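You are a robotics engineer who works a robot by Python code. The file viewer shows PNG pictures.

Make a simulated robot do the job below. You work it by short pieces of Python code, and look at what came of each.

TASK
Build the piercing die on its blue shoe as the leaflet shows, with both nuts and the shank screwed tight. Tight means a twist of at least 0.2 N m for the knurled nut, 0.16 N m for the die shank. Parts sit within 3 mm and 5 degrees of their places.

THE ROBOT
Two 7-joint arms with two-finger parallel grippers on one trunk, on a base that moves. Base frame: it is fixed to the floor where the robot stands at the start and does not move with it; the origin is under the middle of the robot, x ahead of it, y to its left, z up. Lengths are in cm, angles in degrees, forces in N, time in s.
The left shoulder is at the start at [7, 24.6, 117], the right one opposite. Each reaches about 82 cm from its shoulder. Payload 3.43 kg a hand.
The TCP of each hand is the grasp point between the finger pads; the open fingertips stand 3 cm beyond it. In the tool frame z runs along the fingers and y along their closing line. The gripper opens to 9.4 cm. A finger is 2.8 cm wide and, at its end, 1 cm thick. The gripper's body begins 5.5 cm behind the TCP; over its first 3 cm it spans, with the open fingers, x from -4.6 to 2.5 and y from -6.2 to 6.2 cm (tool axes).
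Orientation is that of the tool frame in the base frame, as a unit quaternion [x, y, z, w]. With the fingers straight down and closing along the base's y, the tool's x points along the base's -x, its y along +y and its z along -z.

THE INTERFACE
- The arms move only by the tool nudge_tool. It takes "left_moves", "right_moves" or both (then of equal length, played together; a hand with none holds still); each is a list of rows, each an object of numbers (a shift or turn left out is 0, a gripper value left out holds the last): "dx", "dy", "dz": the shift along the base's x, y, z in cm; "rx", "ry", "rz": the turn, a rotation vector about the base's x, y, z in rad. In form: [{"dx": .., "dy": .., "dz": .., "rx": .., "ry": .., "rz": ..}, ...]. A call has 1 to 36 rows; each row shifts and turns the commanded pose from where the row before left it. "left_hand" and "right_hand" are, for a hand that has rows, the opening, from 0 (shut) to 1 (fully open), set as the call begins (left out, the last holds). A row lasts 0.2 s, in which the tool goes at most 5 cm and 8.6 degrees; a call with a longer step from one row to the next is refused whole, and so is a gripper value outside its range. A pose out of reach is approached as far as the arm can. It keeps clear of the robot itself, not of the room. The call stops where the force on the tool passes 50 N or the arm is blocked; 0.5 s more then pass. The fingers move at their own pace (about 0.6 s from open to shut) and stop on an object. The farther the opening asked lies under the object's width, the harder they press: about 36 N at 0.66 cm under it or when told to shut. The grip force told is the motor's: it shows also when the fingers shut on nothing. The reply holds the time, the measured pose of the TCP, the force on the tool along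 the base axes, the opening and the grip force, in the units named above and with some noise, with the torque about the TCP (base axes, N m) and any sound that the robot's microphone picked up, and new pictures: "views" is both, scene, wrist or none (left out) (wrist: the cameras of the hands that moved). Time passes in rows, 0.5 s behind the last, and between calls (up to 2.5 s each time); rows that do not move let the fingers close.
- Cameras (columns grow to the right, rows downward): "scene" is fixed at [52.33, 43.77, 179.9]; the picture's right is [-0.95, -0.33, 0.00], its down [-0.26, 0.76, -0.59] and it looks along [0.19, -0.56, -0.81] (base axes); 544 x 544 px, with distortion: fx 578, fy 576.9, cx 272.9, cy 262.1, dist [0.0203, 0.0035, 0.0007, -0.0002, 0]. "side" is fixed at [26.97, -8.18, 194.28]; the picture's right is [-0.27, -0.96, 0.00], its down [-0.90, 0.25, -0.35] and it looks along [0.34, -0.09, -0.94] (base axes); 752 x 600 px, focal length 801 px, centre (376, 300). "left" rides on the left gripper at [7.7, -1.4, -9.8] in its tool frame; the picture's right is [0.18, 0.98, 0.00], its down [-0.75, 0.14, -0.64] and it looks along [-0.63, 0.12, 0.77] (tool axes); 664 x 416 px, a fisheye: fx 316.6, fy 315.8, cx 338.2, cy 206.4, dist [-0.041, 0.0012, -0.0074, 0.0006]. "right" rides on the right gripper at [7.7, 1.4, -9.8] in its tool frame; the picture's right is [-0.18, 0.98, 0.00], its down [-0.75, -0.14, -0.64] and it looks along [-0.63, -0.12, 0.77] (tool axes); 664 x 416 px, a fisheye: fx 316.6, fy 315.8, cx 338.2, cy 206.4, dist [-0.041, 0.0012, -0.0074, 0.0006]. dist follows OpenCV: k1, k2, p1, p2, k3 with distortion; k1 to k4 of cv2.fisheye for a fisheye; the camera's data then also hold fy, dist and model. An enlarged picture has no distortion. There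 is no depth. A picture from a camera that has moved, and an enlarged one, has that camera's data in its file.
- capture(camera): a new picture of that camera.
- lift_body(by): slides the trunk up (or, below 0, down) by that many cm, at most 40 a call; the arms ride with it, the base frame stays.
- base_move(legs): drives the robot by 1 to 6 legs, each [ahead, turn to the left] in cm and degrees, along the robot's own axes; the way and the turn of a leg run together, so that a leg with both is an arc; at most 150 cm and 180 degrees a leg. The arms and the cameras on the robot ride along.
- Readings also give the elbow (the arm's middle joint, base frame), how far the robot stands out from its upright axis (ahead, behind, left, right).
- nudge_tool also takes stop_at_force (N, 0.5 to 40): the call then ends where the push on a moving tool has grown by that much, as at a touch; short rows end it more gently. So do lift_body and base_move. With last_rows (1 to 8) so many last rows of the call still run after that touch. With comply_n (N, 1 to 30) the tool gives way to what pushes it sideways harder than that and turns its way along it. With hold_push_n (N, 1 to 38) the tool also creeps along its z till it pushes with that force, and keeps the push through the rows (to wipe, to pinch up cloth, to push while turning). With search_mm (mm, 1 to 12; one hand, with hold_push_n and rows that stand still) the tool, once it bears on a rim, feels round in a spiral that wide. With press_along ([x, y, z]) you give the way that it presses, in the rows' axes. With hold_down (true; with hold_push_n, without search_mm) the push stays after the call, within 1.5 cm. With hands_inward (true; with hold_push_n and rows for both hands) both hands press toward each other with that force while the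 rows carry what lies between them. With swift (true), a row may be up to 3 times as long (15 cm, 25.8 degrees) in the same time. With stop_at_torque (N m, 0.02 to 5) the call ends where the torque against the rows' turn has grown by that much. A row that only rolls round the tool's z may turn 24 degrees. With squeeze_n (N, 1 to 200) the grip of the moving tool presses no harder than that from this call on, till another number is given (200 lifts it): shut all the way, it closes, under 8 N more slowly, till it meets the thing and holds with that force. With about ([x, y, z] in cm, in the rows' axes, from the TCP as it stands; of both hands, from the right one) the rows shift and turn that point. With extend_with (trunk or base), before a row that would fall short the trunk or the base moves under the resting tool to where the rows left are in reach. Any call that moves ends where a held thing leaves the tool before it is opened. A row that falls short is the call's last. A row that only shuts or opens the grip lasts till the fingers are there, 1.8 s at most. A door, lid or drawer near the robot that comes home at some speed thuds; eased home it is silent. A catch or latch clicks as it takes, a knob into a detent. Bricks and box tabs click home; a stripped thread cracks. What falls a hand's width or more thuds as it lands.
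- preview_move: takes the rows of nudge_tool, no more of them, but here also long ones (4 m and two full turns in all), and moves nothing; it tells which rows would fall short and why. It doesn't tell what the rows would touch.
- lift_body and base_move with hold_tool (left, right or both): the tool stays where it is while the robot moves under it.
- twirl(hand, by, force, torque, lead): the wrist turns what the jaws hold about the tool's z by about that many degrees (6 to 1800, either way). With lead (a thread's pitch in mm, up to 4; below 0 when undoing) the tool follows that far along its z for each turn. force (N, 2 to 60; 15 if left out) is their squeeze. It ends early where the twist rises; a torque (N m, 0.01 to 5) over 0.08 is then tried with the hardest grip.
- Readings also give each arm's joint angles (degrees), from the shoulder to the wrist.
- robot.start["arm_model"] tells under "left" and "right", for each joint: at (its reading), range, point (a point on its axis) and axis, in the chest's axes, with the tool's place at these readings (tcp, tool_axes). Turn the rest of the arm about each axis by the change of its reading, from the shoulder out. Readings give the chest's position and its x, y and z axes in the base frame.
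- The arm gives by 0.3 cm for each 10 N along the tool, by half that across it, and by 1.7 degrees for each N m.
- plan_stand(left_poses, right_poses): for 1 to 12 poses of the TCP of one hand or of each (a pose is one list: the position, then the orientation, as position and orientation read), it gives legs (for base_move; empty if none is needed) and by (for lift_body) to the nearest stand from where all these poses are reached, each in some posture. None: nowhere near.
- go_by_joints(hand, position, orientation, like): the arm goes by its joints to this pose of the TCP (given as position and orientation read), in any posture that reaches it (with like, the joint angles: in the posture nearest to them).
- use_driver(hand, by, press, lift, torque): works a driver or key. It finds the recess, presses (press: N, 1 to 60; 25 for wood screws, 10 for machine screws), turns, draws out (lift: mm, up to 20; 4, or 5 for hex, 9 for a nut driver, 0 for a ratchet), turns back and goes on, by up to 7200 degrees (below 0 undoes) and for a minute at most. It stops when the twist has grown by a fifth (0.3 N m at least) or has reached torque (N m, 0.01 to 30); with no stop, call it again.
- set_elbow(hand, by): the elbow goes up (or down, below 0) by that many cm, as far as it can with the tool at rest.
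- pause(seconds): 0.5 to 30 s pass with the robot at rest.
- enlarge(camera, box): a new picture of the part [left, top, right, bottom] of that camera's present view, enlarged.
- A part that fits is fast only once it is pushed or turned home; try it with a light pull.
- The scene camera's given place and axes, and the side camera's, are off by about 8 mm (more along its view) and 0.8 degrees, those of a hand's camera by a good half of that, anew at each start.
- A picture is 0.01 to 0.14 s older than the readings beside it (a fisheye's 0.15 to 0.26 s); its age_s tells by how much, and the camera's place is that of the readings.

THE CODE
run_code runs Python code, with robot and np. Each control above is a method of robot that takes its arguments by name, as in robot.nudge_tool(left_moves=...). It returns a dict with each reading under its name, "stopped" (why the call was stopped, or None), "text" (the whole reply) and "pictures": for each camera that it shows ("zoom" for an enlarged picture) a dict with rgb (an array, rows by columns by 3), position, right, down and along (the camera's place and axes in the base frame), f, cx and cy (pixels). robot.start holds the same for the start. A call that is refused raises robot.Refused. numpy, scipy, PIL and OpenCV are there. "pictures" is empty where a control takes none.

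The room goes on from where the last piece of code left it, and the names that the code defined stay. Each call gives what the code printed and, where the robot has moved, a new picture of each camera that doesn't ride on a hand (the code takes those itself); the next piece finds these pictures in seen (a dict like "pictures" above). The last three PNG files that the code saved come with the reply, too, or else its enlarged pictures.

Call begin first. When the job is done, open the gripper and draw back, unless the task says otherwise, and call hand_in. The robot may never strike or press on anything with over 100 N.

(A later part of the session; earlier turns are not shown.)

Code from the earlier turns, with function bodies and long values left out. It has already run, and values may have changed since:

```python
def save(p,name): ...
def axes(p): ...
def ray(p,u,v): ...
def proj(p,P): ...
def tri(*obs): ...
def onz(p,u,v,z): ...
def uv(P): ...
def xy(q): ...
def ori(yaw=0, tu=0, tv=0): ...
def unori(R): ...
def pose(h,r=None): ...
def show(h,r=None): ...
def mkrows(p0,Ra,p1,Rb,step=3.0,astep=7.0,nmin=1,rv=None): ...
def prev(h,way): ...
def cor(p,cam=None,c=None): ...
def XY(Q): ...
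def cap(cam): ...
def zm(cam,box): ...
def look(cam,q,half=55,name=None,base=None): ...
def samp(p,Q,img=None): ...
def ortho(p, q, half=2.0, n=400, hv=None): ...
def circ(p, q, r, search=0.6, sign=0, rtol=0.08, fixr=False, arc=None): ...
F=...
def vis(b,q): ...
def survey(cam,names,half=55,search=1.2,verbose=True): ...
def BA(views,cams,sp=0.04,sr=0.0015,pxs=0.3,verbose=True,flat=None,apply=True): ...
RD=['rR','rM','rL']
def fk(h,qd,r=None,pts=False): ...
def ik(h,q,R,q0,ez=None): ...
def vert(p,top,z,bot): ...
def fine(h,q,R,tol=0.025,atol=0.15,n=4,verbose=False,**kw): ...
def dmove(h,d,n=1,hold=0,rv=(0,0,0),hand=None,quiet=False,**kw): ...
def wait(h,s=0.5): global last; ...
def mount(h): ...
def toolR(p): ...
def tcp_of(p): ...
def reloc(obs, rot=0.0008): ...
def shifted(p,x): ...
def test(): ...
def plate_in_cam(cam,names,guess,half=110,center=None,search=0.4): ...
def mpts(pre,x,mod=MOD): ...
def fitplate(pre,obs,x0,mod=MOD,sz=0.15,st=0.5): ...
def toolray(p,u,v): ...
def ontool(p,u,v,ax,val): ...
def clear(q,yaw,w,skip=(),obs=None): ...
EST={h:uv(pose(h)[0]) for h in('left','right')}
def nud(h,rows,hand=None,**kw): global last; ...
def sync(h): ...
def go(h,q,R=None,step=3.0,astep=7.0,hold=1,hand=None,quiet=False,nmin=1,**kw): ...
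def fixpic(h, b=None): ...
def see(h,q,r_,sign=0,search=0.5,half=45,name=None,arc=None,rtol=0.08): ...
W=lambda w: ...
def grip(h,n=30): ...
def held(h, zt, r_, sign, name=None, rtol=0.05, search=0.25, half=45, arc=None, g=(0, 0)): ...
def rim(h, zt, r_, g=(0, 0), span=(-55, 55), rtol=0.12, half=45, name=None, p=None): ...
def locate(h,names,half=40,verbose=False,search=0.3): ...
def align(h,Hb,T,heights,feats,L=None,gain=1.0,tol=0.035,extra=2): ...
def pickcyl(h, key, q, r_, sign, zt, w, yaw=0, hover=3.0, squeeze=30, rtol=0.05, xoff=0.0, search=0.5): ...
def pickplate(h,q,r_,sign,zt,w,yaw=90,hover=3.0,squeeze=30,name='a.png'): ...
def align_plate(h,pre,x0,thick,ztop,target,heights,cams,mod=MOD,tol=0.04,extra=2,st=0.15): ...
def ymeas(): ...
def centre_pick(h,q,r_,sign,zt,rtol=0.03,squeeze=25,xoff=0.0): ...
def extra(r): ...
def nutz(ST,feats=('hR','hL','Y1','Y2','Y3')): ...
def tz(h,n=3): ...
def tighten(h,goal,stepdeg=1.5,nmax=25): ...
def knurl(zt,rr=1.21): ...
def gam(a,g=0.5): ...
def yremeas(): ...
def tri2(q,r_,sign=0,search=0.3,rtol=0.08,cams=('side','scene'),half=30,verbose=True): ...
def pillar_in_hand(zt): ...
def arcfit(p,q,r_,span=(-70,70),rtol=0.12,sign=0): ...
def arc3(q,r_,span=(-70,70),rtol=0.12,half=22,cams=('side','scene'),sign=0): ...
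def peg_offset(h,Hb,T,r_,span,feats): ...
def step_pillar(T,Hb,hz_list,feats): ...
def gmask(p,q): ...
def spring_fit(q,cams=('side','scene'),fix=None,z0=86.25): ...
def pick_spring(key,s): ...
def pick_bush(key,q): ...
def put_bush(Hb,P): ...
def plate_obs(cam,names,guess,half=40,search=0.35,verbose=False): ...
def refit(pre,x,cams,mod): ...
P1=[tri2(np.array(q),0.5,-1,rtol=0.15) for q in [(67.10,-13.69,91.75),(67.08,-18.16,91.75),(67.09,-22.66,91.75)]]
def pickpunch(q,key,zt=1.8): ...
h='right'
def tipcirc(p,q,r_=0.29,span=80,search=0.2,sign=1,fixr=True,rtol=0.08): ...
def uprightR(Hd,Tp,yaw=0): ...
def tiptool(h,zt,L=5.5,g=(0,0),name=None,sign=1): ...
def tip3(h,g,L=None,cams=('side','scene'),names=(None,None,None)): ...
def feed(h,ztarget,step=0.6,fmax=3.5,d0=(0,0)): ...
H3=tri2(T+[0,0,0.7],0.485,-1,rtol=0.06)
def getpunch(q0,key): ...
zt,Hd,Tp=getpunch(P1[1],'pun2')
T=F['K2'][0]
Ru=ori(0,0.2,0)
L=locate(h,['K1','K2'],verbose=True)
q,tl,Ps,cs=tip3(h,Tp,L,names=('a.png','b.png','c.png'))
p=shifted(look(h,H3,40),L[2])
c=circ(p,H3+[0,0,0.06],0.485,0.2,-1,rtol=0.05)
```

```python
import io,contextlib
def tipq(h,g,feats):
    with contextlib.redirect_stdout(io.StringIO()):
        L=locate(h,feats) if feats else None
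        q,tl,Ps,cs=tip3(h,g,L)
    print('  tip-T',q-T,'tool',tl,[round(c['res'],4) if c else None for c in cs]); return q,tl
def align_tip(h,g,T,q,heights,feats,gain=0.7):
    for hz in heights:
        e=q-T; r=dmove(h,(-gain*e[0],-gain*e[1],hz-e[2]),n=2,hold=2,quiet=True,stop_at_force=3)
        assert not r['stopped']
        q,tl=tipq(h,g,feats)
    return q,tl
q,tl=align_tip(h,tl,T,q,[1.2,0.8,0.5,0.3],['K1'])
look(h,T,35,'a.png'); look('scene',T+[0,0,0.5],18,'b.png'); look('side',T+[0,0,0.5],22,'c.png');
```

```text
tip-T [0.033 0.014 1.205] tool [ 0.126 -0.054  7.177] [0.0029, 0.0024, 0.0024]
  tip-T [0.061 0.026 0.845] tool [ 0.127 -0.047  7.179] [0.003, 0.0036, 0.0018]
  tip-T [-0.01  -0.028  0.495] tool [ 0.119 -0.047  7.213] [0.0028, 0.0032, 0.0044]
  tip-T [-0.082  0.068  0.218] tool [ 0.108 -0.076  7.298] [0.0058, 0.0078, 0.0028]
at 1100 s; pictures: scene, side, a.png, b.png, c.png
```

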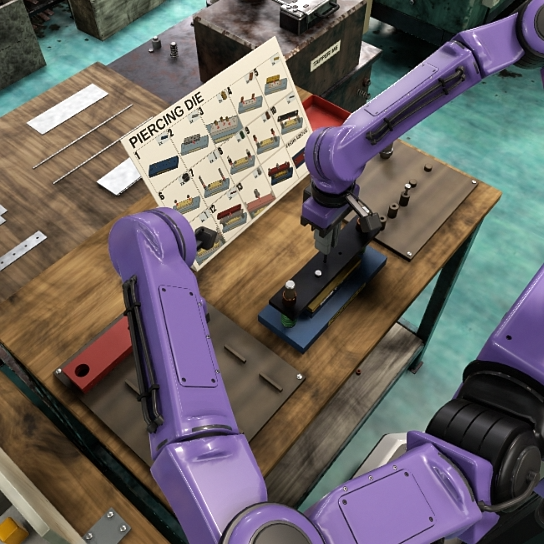

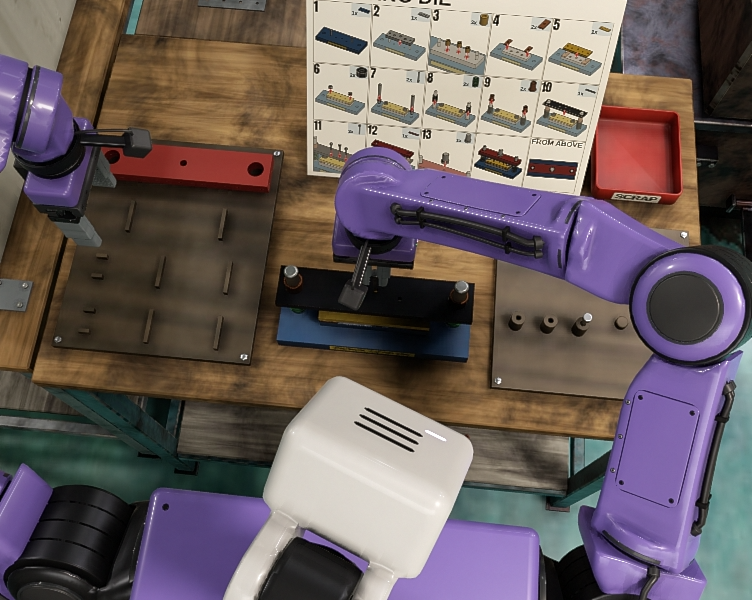

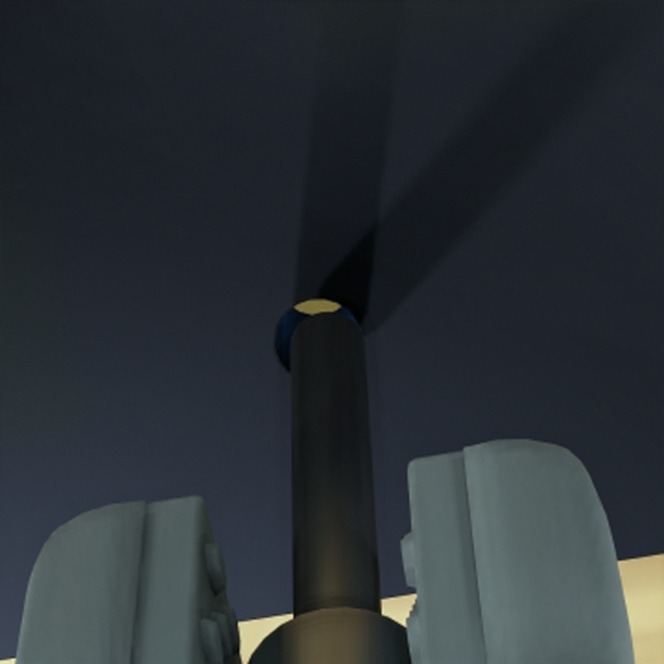

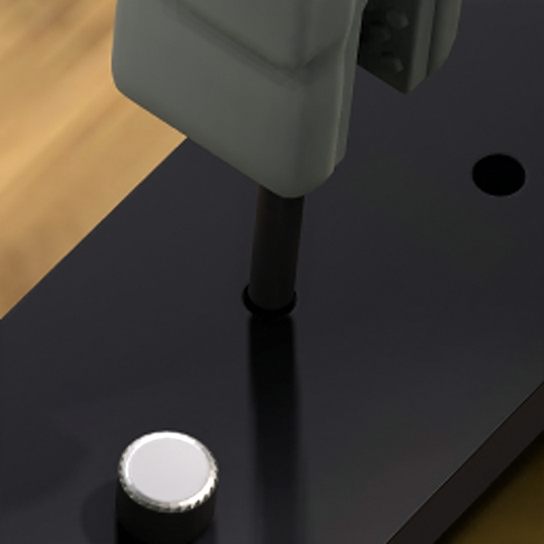

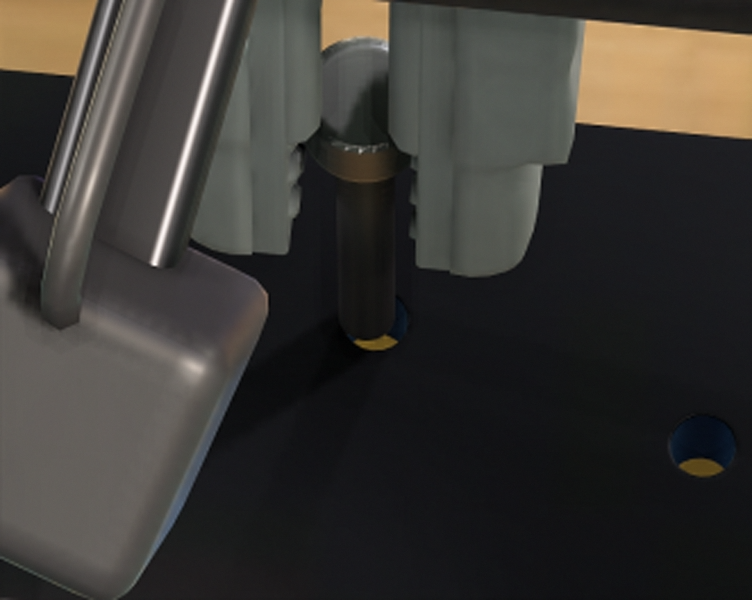

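```python
g=np.array([0.12,-0.05,7.22])
q,tl=align_tip(h,g,T,q,[0.17],['K1'],gain=0.5)
look(h,T,35,'a.png'); look('scene',T+[0,0,0.5],18,'b.png'); look('side',T+[0,0,0.5],22,'c.png');
```

```text
tip-T [-0.057  0.004  0.199] tool [ 0.145 -0.084  7.35 ] [0.0168, 0.0055, 0.0054]
at 1101 s; pictures: scene, side, a.png, b.png, c.png
```

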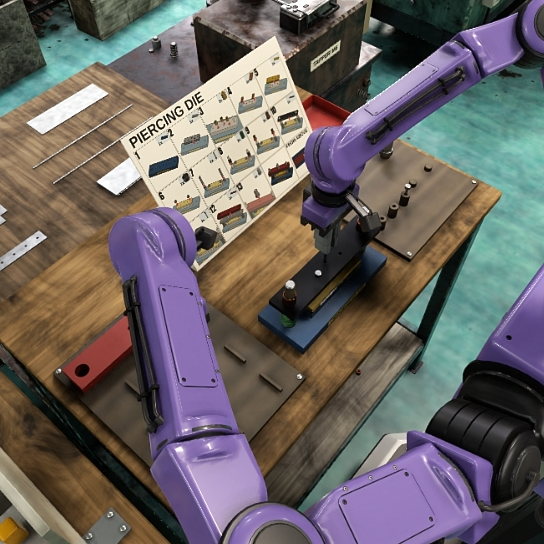

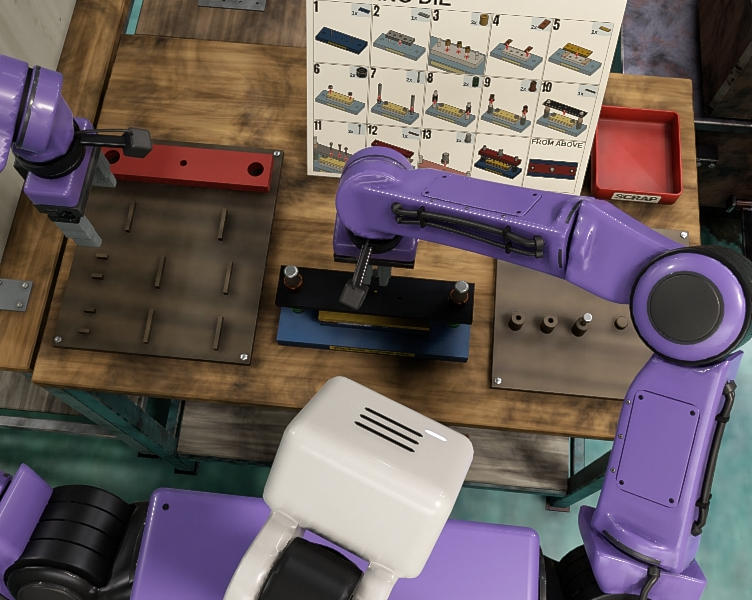

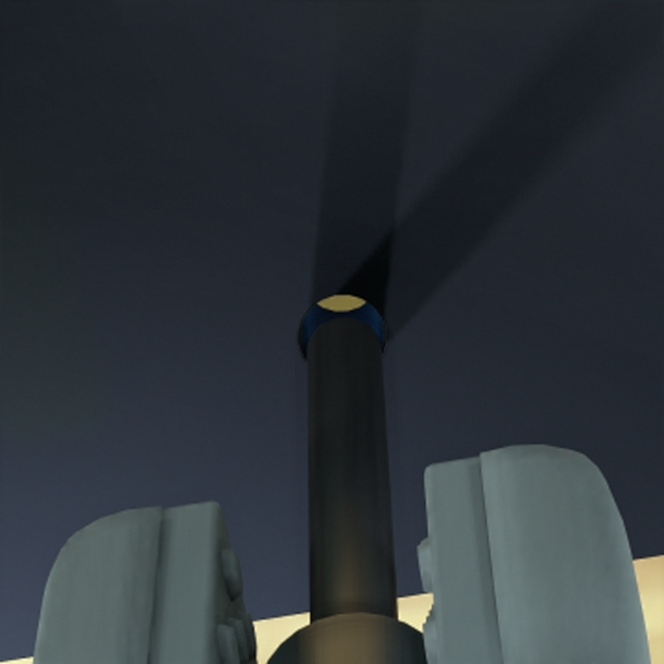

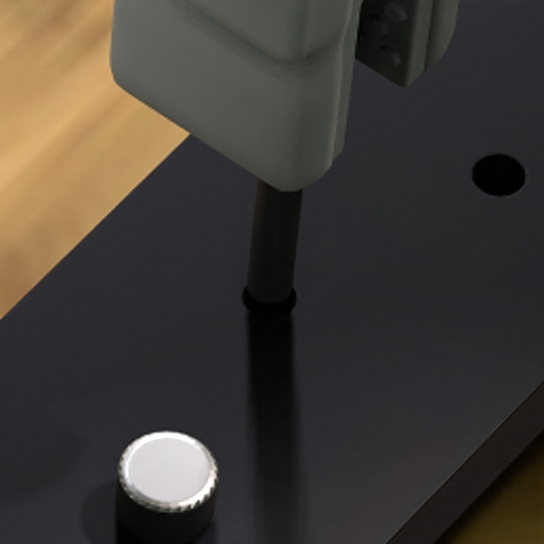

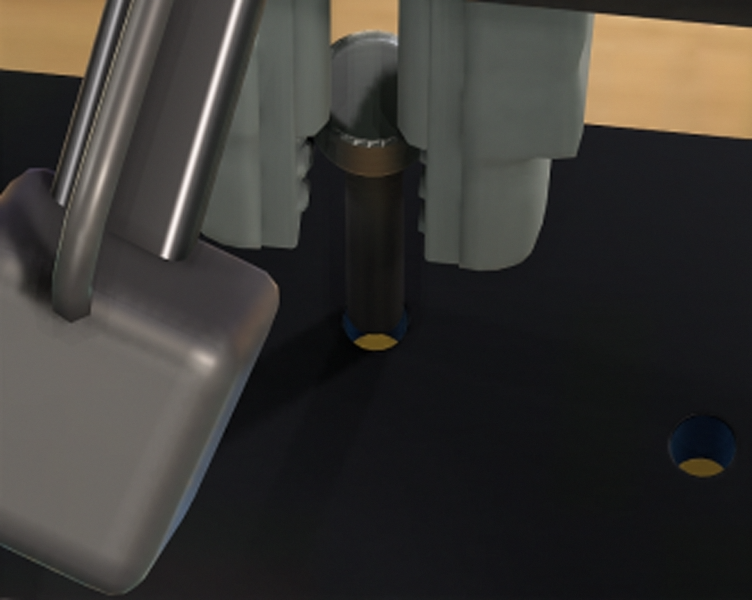

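```python
z0=EST[h][2]
ok=feed(h,z0-0.6,0.15,fmax=3,d0=(0.025,0)); print(ok)
look(h,T,35,'a.png'); look('scene',T+[0,0,0.5],18,'b.png');
```

```text
right uvz [ 67.33    6.434 102.09 ] ypr [-0.12  0.11  0.02] F [-0.1 -0.4  0.7] T [-0.    0.01  0.02] w 1.06 gf 25.7 stop None
right uvz [ 67.243   6.464 101.9  ] ypr [-0.12  0.11  0.02] F [-0.8  0.8  0. ] T [-0.01  0.03  0.02] w 1.06 gf 26.1 stop None
right uvz [ 67.32    6.376 101.65 ] ypr [-0.12  0.11  0.02] F [-0.5  0.1 -0.1] T [-0.01  0.02 -0.02] w 1.06 gf 25.6 stop None
right uvz [ 67.32    6.376 101.65 ] ypr [-0.12  0.11  0.02] F [ 0.2 -0.5  0.3] T [-0.03  0.06 -0.01] w 1.06 gf 25.3 stop None
True
at 1105 s; pictures: scene, side, a.png, b.png
```

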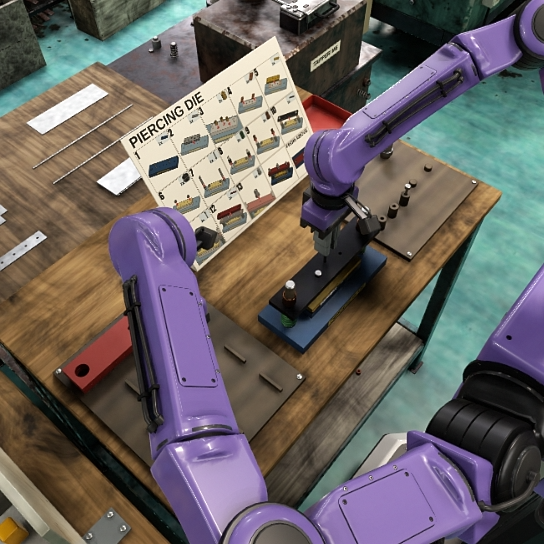

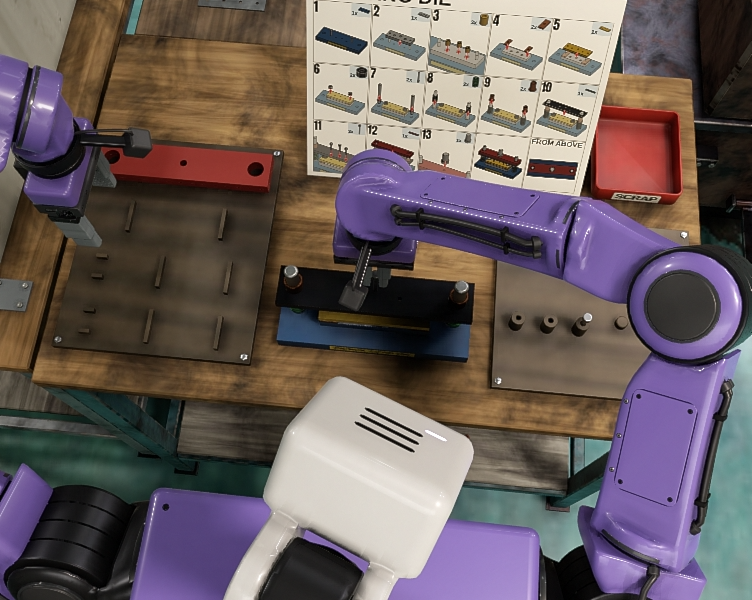

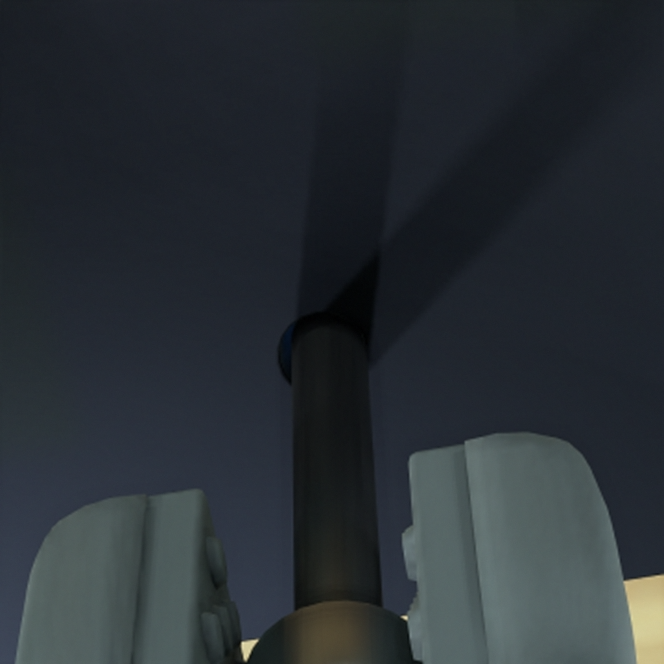

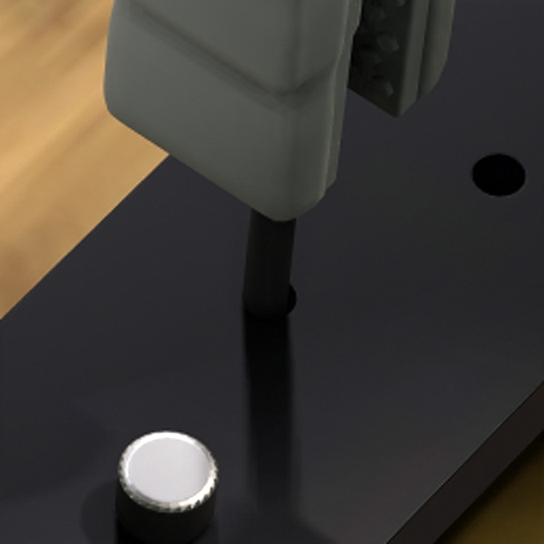

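```python
ok=feed(h,100,0.8,d0=(-0.05,-0.04))
if ok: ok=feed(h,98.4,0.8,d0=(-0.05,0)); L=locate(h,['K1'])
if ok: ok=feed(h,97.9,0.2)
print(ok); L=locate(h,['K1'])
if ok:
    nud(h,[{}]*4,hand=W(2.0)); show(h)
    dmove(h,(0,0,2.5),n=3,hold=1,quiet=True); go(h,(67.1,6.3,106),ori(0),quiet=True)
    go(h,(67.1,-22.7,106),ori(0),quiet=True)
    H2=tri2(T+[0,0,0.7],0.58,-1,rtol=0.08); print(H2-T); H3=tri2(F['K3'][0]+[0,0,0.7],0.58,-1,rtol=0.08); print(H3-F['K3'][0])
look('side',T,40,'a.png'); look('scene',T,30,'b.png');
```

```text
right uvz [ 67.216   6.368 100.82 ] ypr [-0.12  0.11  0.02] F [0.7 0.3 0.1] T [ 0.   -0.03  0.04] w 1.06 gf 26.1 stop None
right uvz [ 67.349   6.302 100.05 ] ypr [-0.12  0.11  0.02] F [ 0.  -0.9 -0.5] T [-0.02  0.03  0.  ] w 1.06 gf 25.3 stop None
right uvz [67.188  6.357 99.95 ] ypr [-0.12  0.23  0.04] F [ 0.8  0.4 -0.5] T [ 0.03 -0.03  0.  ] w 1.06 gf 25.9 stop None
right uvz [67.12   6.395 99.18 ] ypr [-0.12  0.25 -0.07] F [1.4 0.1 0.4] T [ 0.05 -0.02 -0.01] w 1.06 gf 26.1 stop None
right uvz [67.235  6.429 98.35 ] ypr [-0.12  0.13 -0.09] F [ 1.8 -0.   0.5] T [-0.   -0.05  0.01] w 1.06 gf 25.7 stop None
   located [67.208  6.382 98.384] [-0.13  0.14 -0.06] ['K1'] maxres 0.0 shift [-0.012  0.008 -0.009]
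right uvz [67.237  6.397 98.11 ] ypr [-0.12  0.11  0.02] F [ 0.2  0.2 -0.5] T [0.   0.02 0.01] w 1.06 gf 25.4 stop None
right uvz [67.174  6.448 97.94 ] ypr [-0.12  0.13 -0.09] F [ 1.4  0.1 -0.6] T [ 0.   -0.12  0.03] w 1.06 gf 25.4 stop None
right uvz [67.209  6.44  97.76 ] ypr [-0.12 -0.02  0.11] F [-0.3  0.2 -0.6] T [-0.06  0.02  0.03] w 1.06 gf 25.7 stop None
True
   located [67.207  6.386 97.8  ] [-0.16 -0.1   0.05] ['K1'] maxres 0.0 shift [0.027 0.009 0.011]
right uvz [67.231  6.385 97.92 ] ypr [-0.12 -0.02  0.11] F [ 0.3 -0.1  0.6] T [-0.02  0.   -0.03] w 1.96 gf 0.1 stop None
   tri [67.108  6.382 95.492] [0.003, 0.003] [(np.float64(0.601), 69, 0.0048), (np.float64(0.599), 69, 0.0065)]
[-0.001  0.041  0.75 ]
   tri [66.15   9.655 95.493] [0.002, 0.002] [(np.float64(0.604), 68, 0.004), (np.float64(0.597), 71, 0.0065)]
[ 0.032 -0.015  0.748]
at 1120 s; pictures: scene, side, a.png, b.png
```

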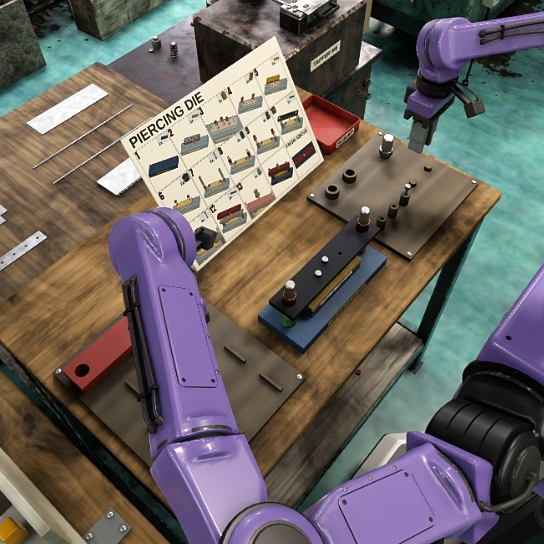

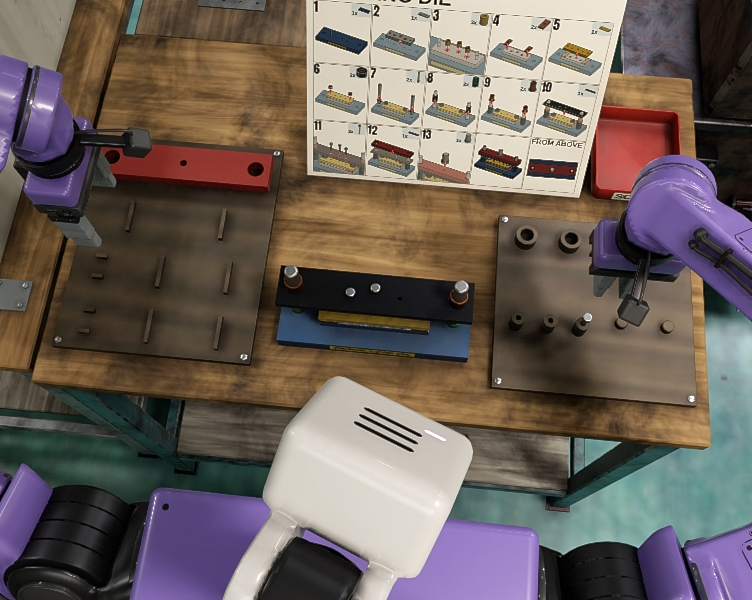

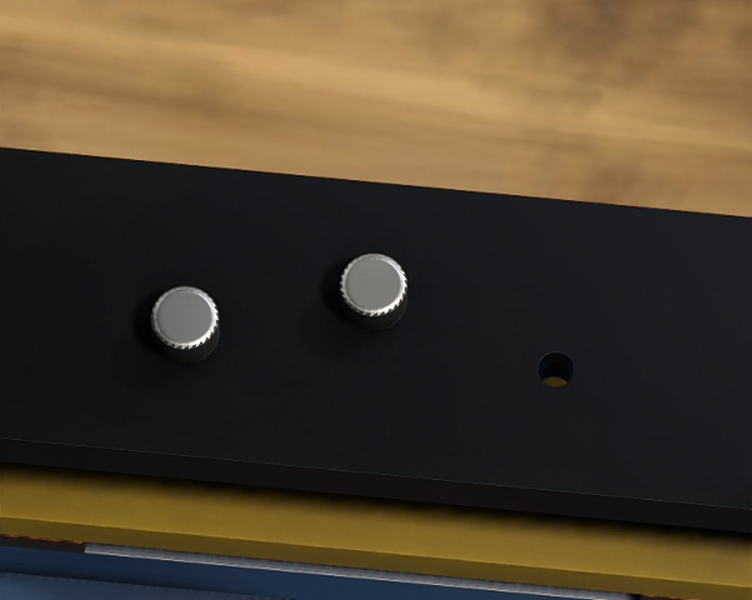

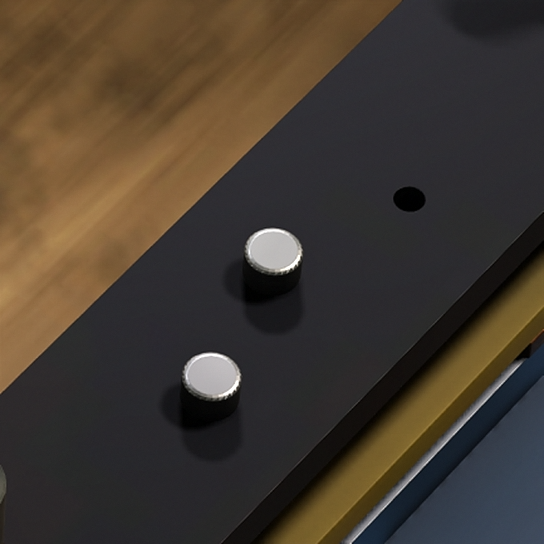

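```python
F['K1'][0]=tri2(F['K1'][0],0.315,0)
zt,Hd,Tp=getpunch(P1[2],'pun3')
T=F['K1'][0]; Ru=ori(0,0.2,0)
go(h,(67.1,-22.7,110),Ru,quiet=True)
q=T-uv(Ru.apply(Tp))
go(h,(q[0],q[1],110),Ru,quiet=True)
go(h,q+[0,0,1.7],Ru,step=1.5,hold=2,stop_at_force=5)
L=locate(h,['K1'],verbose=True)
q,tl,Ps,cs=tip3(h,Tp,L,names=('a.png','b.png','c.png'))
for k,Hh in (('H2',H2),('H3',H3)):
    p=shifted(look(h,Hh,40),L[2]); c=circ(p,Hh,0.6,0.2,-1,rtol=0.05); print(k,c)
    if c and c['n']>48: F[k]=[c['q'],c['r'],-1]
```

```text
tri [66.093  3.015 94.733] [0.003, 0.003] [(np.float64(0.319), 72, 0.0044), (np.float64(0.315), 72, 0.0037)]
right uvz [ 67.04  -22.767  96.56 ] ypr [-0.   -0.02  0.11] F [ 0.2 -1.2 -0.2] T [0.02 0.03 0.02] w 2.38 gf 0.1 stop None
   seen [ 67.138 -22.772  91.758] r 0.516 n 62 res 0.0066 rel [ 0.075 -0.032 -4.777] tool [-0.081 -0.035  4.777]
   seen [ 67.137 -22.616  91.758] r 0.489 n 72 res 0.0021 rel [ 0.113  0.041 -2.728] tool [-0.118  0.041  2.728]
   seen [ 67.176 -22.86   91.758] r 0.489 n 70 res 0.0021 rel [-0.078  0.013 -1.869] tool [0.074 0.013 1.869]
right uvz [ 67.263 -22.928  93.69 ] ypr [-0.   -0.02  0.11] F [-0.6  0.5  1. ] T [-0.02  0.02 -0.02] w 1.06 gf 26.3 stop None
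   held [ 0.028 -0.018  1.869] r 0.486 n 47 res 0.0089
right uvz [ 67.345 -22.724  94.48 ] ypr [-0.   -0.02  0.11] F [0.2 0.2 0.4] T [-0.   -0.02 -0.01] w 1.06 gf 26.2 stop None
right uvz [ 67.17  -22.577 102.95 ] ypr [-0.   -0.02  0.11] F [-0.7  0.6 -0.9] T [-0.    0.03 -0.02] w 1.06 gf 26.2 stop None
   held [ 0.034 -0.032  1.869] r 0.486 n 54 res 0.0073
   tip [0.043 0.053 7.429] 72 0.0004
[(array([ 67.177, -22.593,  95.53 ]), 72, 0.0003), (array([ 67.137, -22.748,  95.53 ]), 72, 0.0034)]
[ 67.08  -22.58   95.708] [0.014, 0.014]
[(array([ 67.1  , -22.582,  95.708]), 72, 0.0003), (array([ 67.065, -22.574,  95.708]), 72, 0.0029)]
[ 67.082 -22.581  95.709] [0.016, 0.016]
tool [0.137 0.064 7.25 ]
right uvz [ 66.036   3.079 103.77 ] ypr [-0.12  0.42 -0.39] F [-0.1  0.9  0.5] T [-0.02 -0.02  0.01] w 1.06 gf 25.8 stop None
    K1 (array([0.018, 0.053, 0.   ]), np.float64(0.322), 57, 0.003) 
   located [ 66.016   2.926 103.811] [-0.05  0.42 -0.24] ['K1'] maxres 0.01 shift [-0.014 -0.047 -0.004]
[(array([66.01 ,  3.014, 96.383]), 62, 0.0025), (array([65.99 ,  3.037, 96.383]), 45, 0.0021), (array([65.995,  2.848, 96.383]), 72, 0.0023)]
[65.887  3.032 96.652] [0.003, 0.003, 0.002]
[(array([65.892,  3.029, 96.652]), 62, 0.0027), (array([65.882,  3.037, 96.652]), 55, 0.0038), (array([65.889,  3.031, 96.652]), 72, 0.0025)]
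[65.886  3.034 96.657] [0.006, 0.006, 0.002]
tool [0.16  0.055 7.154]
H2 {'q': array([67.088,  6.368, 95.492]), 'r': np.float64(0.6010594031038694), 'res': 0.0019416423435136831, 'n': 70, 'px': array([303.665, 350.173]), 'con': 0.5373941659927368}
H3 {'q': array([66.135,  9.636, 95.493]), 'r': np.float64(0.6019615186515515), 'res': 0.0017442174635488028, 'n': 71, 'px': array([290.328, 361.306]), 'con': 0.5582981705665588}
at 1140 s; pictures: scene, side, a.png, b.png, c.png
```

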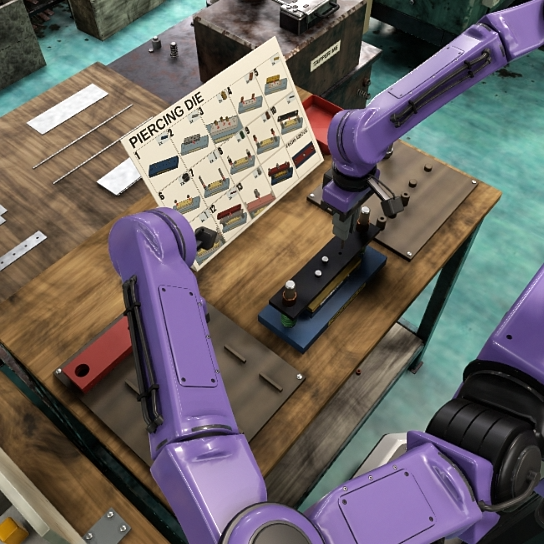

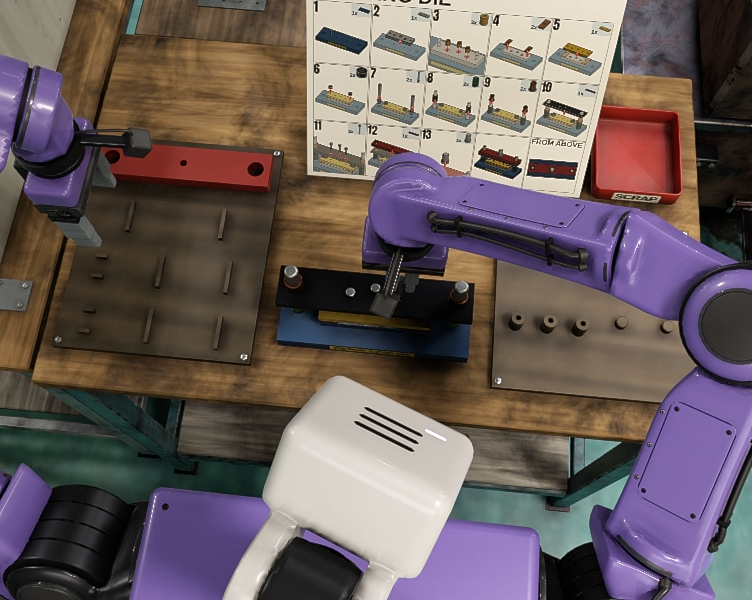

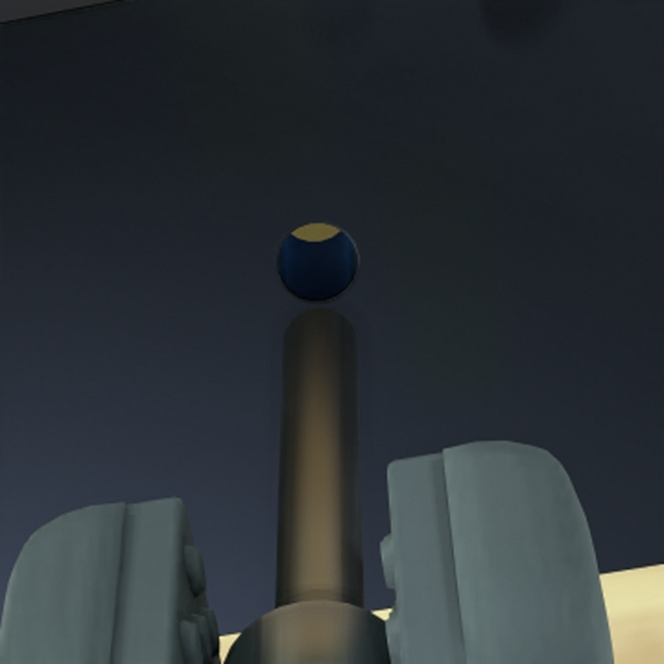

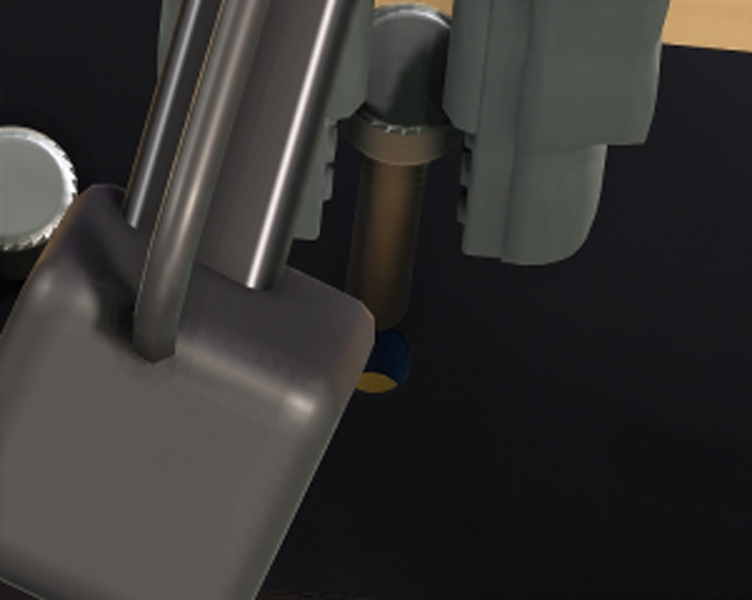

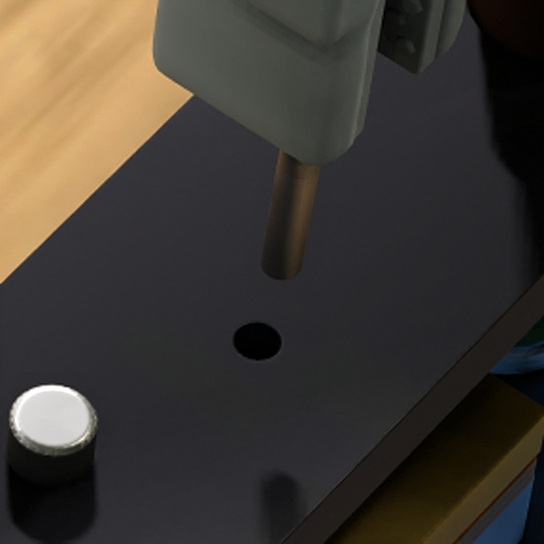

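```python
g=np.array([0.15,0.058,7.2]); Ru=ori(0,-0.6,0)
go(h,T+[0,0,1.5]-uv(Ru.apply(g)),Ru,hold=2)
q,tl=tipq(h,g,['H2','H3'])
q,tl=align_tip(h,g,T,q,[1.1,0.75,0.5,0.3],['H2','H3'],gain=0.6)
look(h,T,35,'a.png'); look('scene',T+[0,0,0.5],18,'b.png'); look('side',T+[0,0,0.5],22,'c.png');
```

```text
right uvz [ 66.115   3.013 103.33 ] ypr [-0.12 -0.81 -0.03] F [ 0.1 -0.5 -0.7] T [-0.01  0.02  0.01] w 1.06 gf 26.4 stop None
  tip-T [-0.064 -0.056  1.533] tool [0.156 0.052 7.202] [0.0026, 0.0051, 0.0026]
  tip-T [ 0.088 -0.045  1.105] tool [0.148 0.057 7.192] [0.0041, 0.0054, 0.0031]
  tip-T [-0.045 -0.024  0.666] tool [0.158 0.06  7.167] [0.0022, 0.0035, 0.0053]
  tip-T [ 0.072 -0.076  0.416] tool [0.14  0.05  7.175] [0.0021, 0.0039, 0.0042]
  tip-T [-0.066  0.012  0.147] tool [0.216 0.006 7.311] [0.0069, 0.0074, 0.0036]
at 1145 s; pictures: scene, side, a.png, b.png, c.png
```

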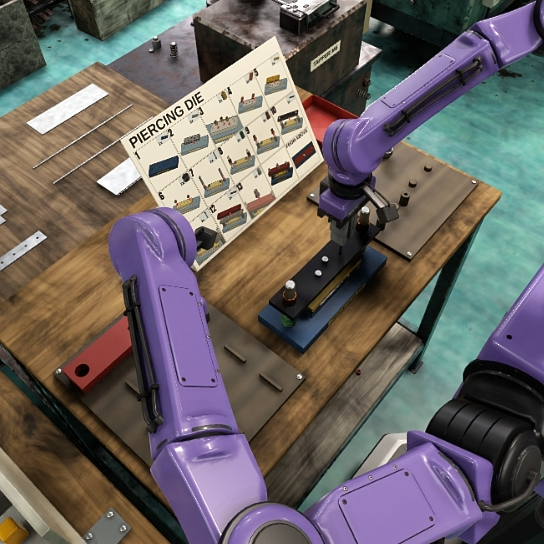

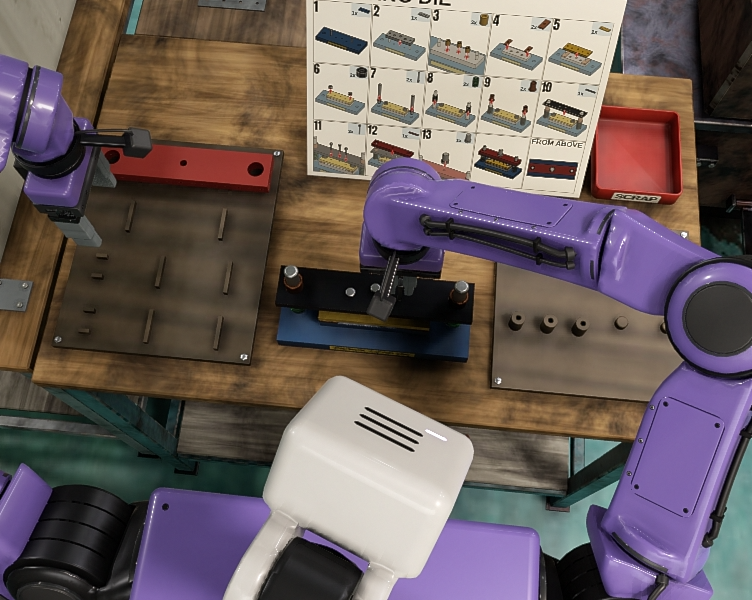

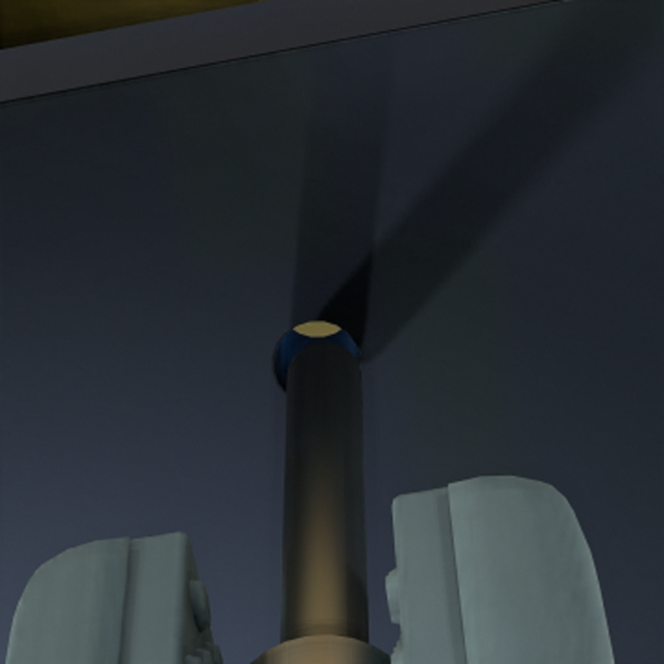

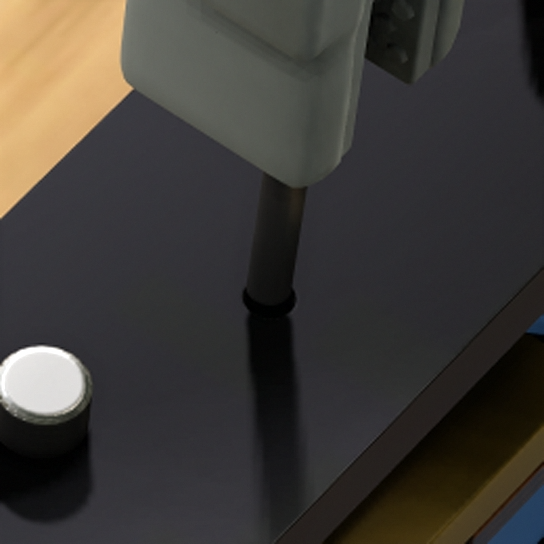

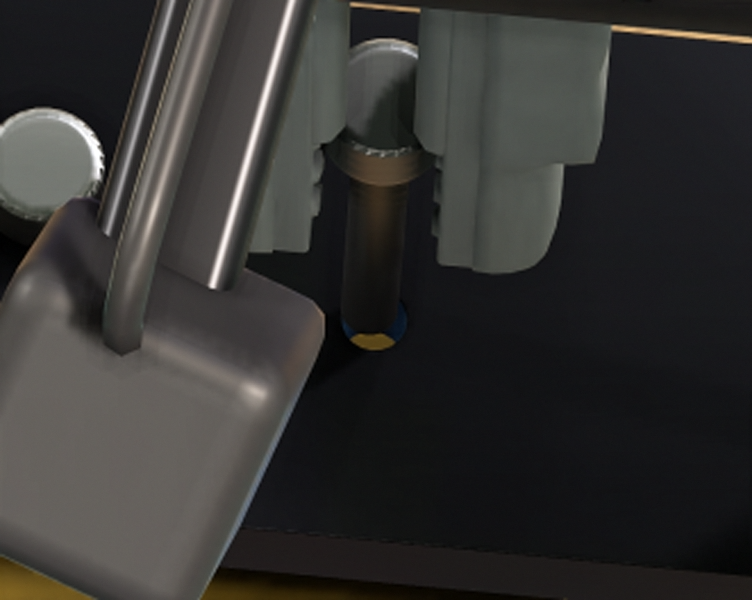

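```python
z0=EST[h][2]
ok=feed(h,z0-0.75,0.15,fmax=3,d0=(0.005,-0.02)); print(ok)
look(h,T,35,'c.png')
if ok: ok=feed(h,98.3,0.8,d0=(0,0)); L=locate(h,['H2','H3'])
if ok: ok=feed(h,97.88,0.2)
print(ok); L=locate(h,['H2','H3'])
look('side',T,40,'a.png'); look('scene',T,30,'b.png');
```

```text
right uvz [ 66.434   3.158 102.03 ] ypr [-0.12 -0.81 -0.03] F [ 0.3  0.2 -0.6] T [-0.03  0.01 -0.02] w 1.06 gf 26.5 stop None
right uvz [ 66.321   3.2   102.11 ] ypr [-0.12 -0.81 -0.03] F [-0.1 -0.   0.5] T [-0.03  0.03 -0.04] w 1.06 gf 25.9 stop None
right uvz [ 66.402   3.156 101.83 ] ypr [-0.12 -0.81 -0.03] F [ 0.5  0.7 -0.1] T [-0.01  0.02  0.03] w 1.06 gf 26.0 stop None
right uvz [ 66.399   3.026 101.72 ] ypr [-0.   -0.63  0.23] F [-1.2  0.6 -0.6] T [ 0.05  0.1  -0.02] w 1.06 gf 26.0 stop None
right uvz [ 66.286   3.015 101.53 ] ypr [-0.   -0.72  0.1 ] F [-0.6  0.3 -0.5] T [0.   0.05 0.01] w 1.06 gf 26.2 stop None
True
right uvz [ 66.343   3.144 100.67 ] ypr [-0.   -0.61  0.12] F [-0.1  0.3 -1.2] T [-0.01  0.05  0.  ] w 1.06 gf 26.1 stop None
right uvz [66.423  3.186 99.96 ] ypr [-0.   -0.61  0.12] F [ 0.2 -0.3  0.2] T [0.01 0.06 0.  ] w 1.06 gf 26.7 stop None
right uvz [66.292  3.028 99.12 ] ypr [-0.   -0.61  0.12] F [0.4 0.1 0. ] T [0.04 0.01 0.01] w 1.06 gf 26.3 stop None
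right uvz [66.282  3.163 98.39 ] ypr [-0.   -0.61  0.12] F [-0.7  1.   0.3] T [0.02 0.01 0.02] w 1.06 gf 26.1 stop None
right uvz [66.296  3.126 98.39 ] ypr [-0.   -0.63  0.23] F [-1.1  0.4  0.5] T [0.02 0.05 0.02] w 1.06 gf 26.5 stop None
   located [66.329  3.052 98.258] [-0.04 -0.66  0.18] ['H2', 'H3'] maxres 0.03 shift [ 0.003 -0.047 -0.026]
right uvz [66.402  2.963 98.09 ] ypr [-0.   -0.61  0.12] F [-0.2 -0.4 -0.3] T [0.02 0.02 0.  ] w 1.06 gf 26.4 stop None
right uvz [66.389  3.108 97.97 ] ypr [-0.   -0.61  0.12] F [-0.4  0.2 -0.9] T [-0.05  0.    0.  ] w 1.06 gf 26.2 stop None
right uvz [66.307  3.044 97.93 ] ypr [-0.   -0.61  0.12] F [-0.2  1.  -0.2] T [ 0.02 -0.02  0.02] w 1.06 gf 26.2 stop None
True
   located [66.292  3.066 97.835] [-0.12 -0.75 -0.01] ['H2', 'H3'] maxres 0.05 shift [ 0.008  0.027 -0.025]
at 1160 s; pictures: scene, side, c.png, a.png, b.png
```

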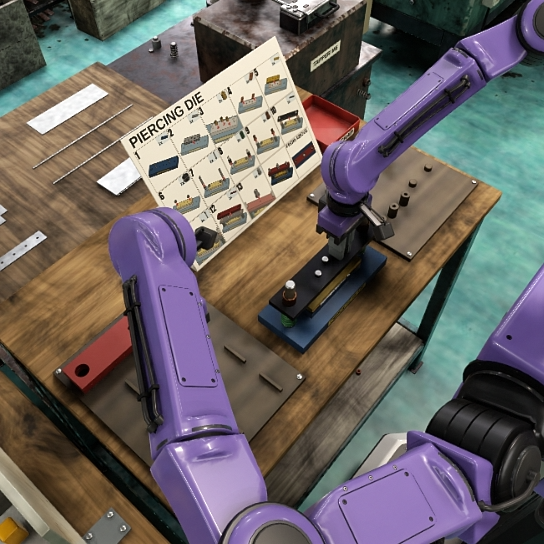

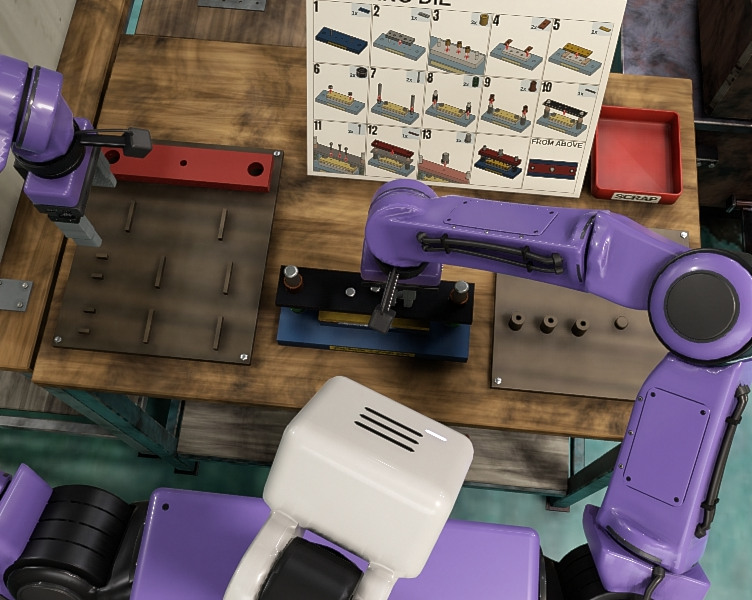

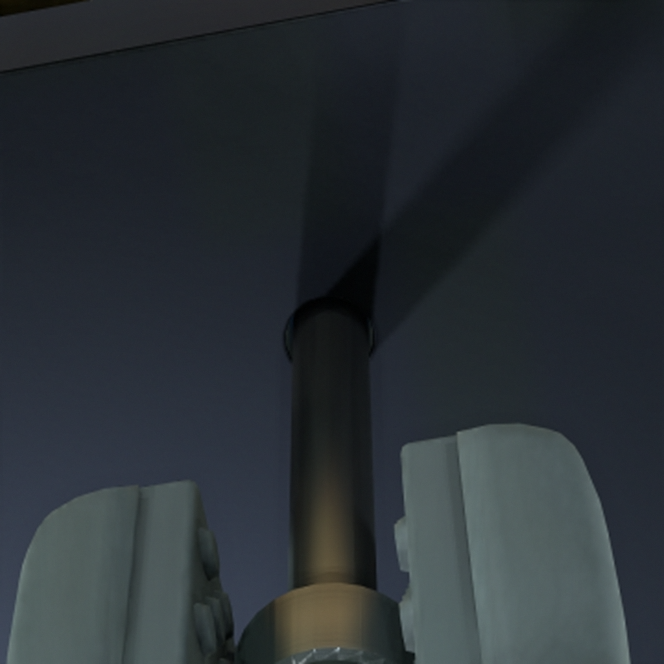

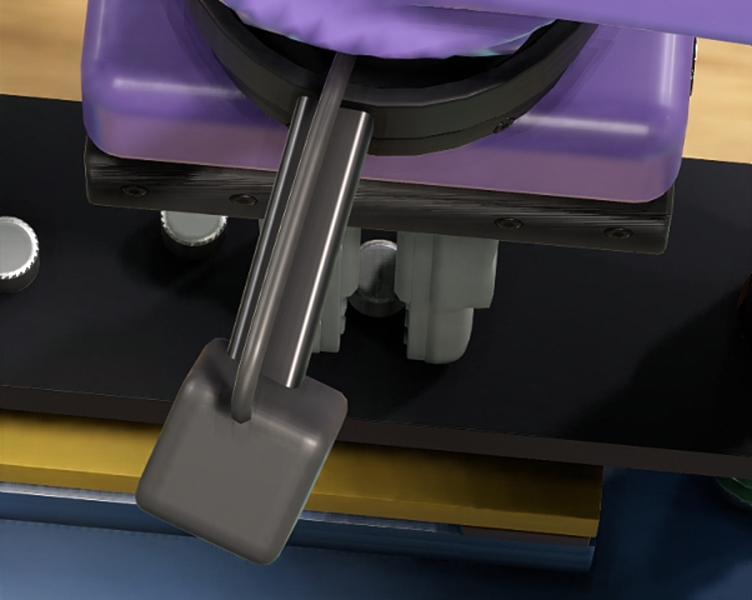

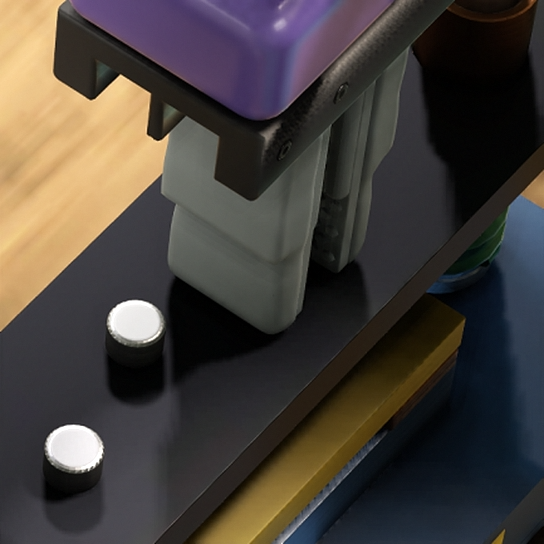

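```python
nud(h,[{}]*4,hand=W(2.0)); show(h)
dmove(h,(0,0,2.5),n=3,hold=1,quiet=True); go(h,(66.3,3.0,106),ori(0),quiet=True)
go(h,(68,-30,106),ori(0),quiet=True)
for k in '123':
    Hh=tri2(F['K'+k][0]+[0,0,0.7],0.6,-1,rtol=0.08); print(Hh-F['K'+k][0])
go('left',(66,42,112),ori(90),quiet=True)
print(RD)
for k in ('rR','rM','rL'): 
    print(k,F[k]); tri2(F[k][0],F[k][1],1,half=35)
look('side',(66.55,6.3,93),110,'a.png'); look('side',(87,37.5,89),100,'b.png'); look('scene',(87,37.5,89),80,'c.png');
```

```text
right uvz [66.316  3.048 97.92 ] ypr [-0.   -0.61  0.12] F [-0.5 -0.3  0.1] T [-0.01 -0.01 -0.01] w 1.96 gf 0.1 stop None
   tri [66.1    2.999 95.484] [0.001, 0.001] [(np.float64(0.604), 69, 0.0038), (np.float64(0.599), 69, 0.006)]
[ 0.007 -0.016  0.751]
   tri [67.113  6.373 95.489] [0.005, 0.005] [(np.float64(0.603), 69, 0.0045), (np.float64(0.597), 70, 0.0071)]
[0.004 0.032 0.747]
   tri [66.154  9.654 95.493] [0.002, 0.002] [(np.float64(0.604), 69, 0.0032), (np.float64(0.598), 67, 0.0059)]
[ 0.036 -0.016  0.748]
['rR', 'rM', 'rL']
rR [array([86.994, 26.497, 89.155]), 1.22, 1]
   tri [87.082 26.558 88.801] [0.093, 0.093] [(np.float64(1.237), 72, 0.0036), (np.float64(1.225), 55, 0.0131)]
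rM [array([86.981, 37.499, 89.156]), 0.545, 1]
   tri [86.685 37.34  89.553] [0.057, 0.057] [(np.float64(0.538), 72, 0.0045), (np.float64(0.551), 36, 0.011)]
rL [array([86.968, 48.483, 89.157]), 1.22, 1]
   tri [86.926 48.552 89.334] [0.023, 0.023] [(np.float64(1.199), 46, 0.019), (np.float64(1.235), 72, 0.0054)]
at 1167 s; pictures: scene, side, a.png, b.png, c.png
```

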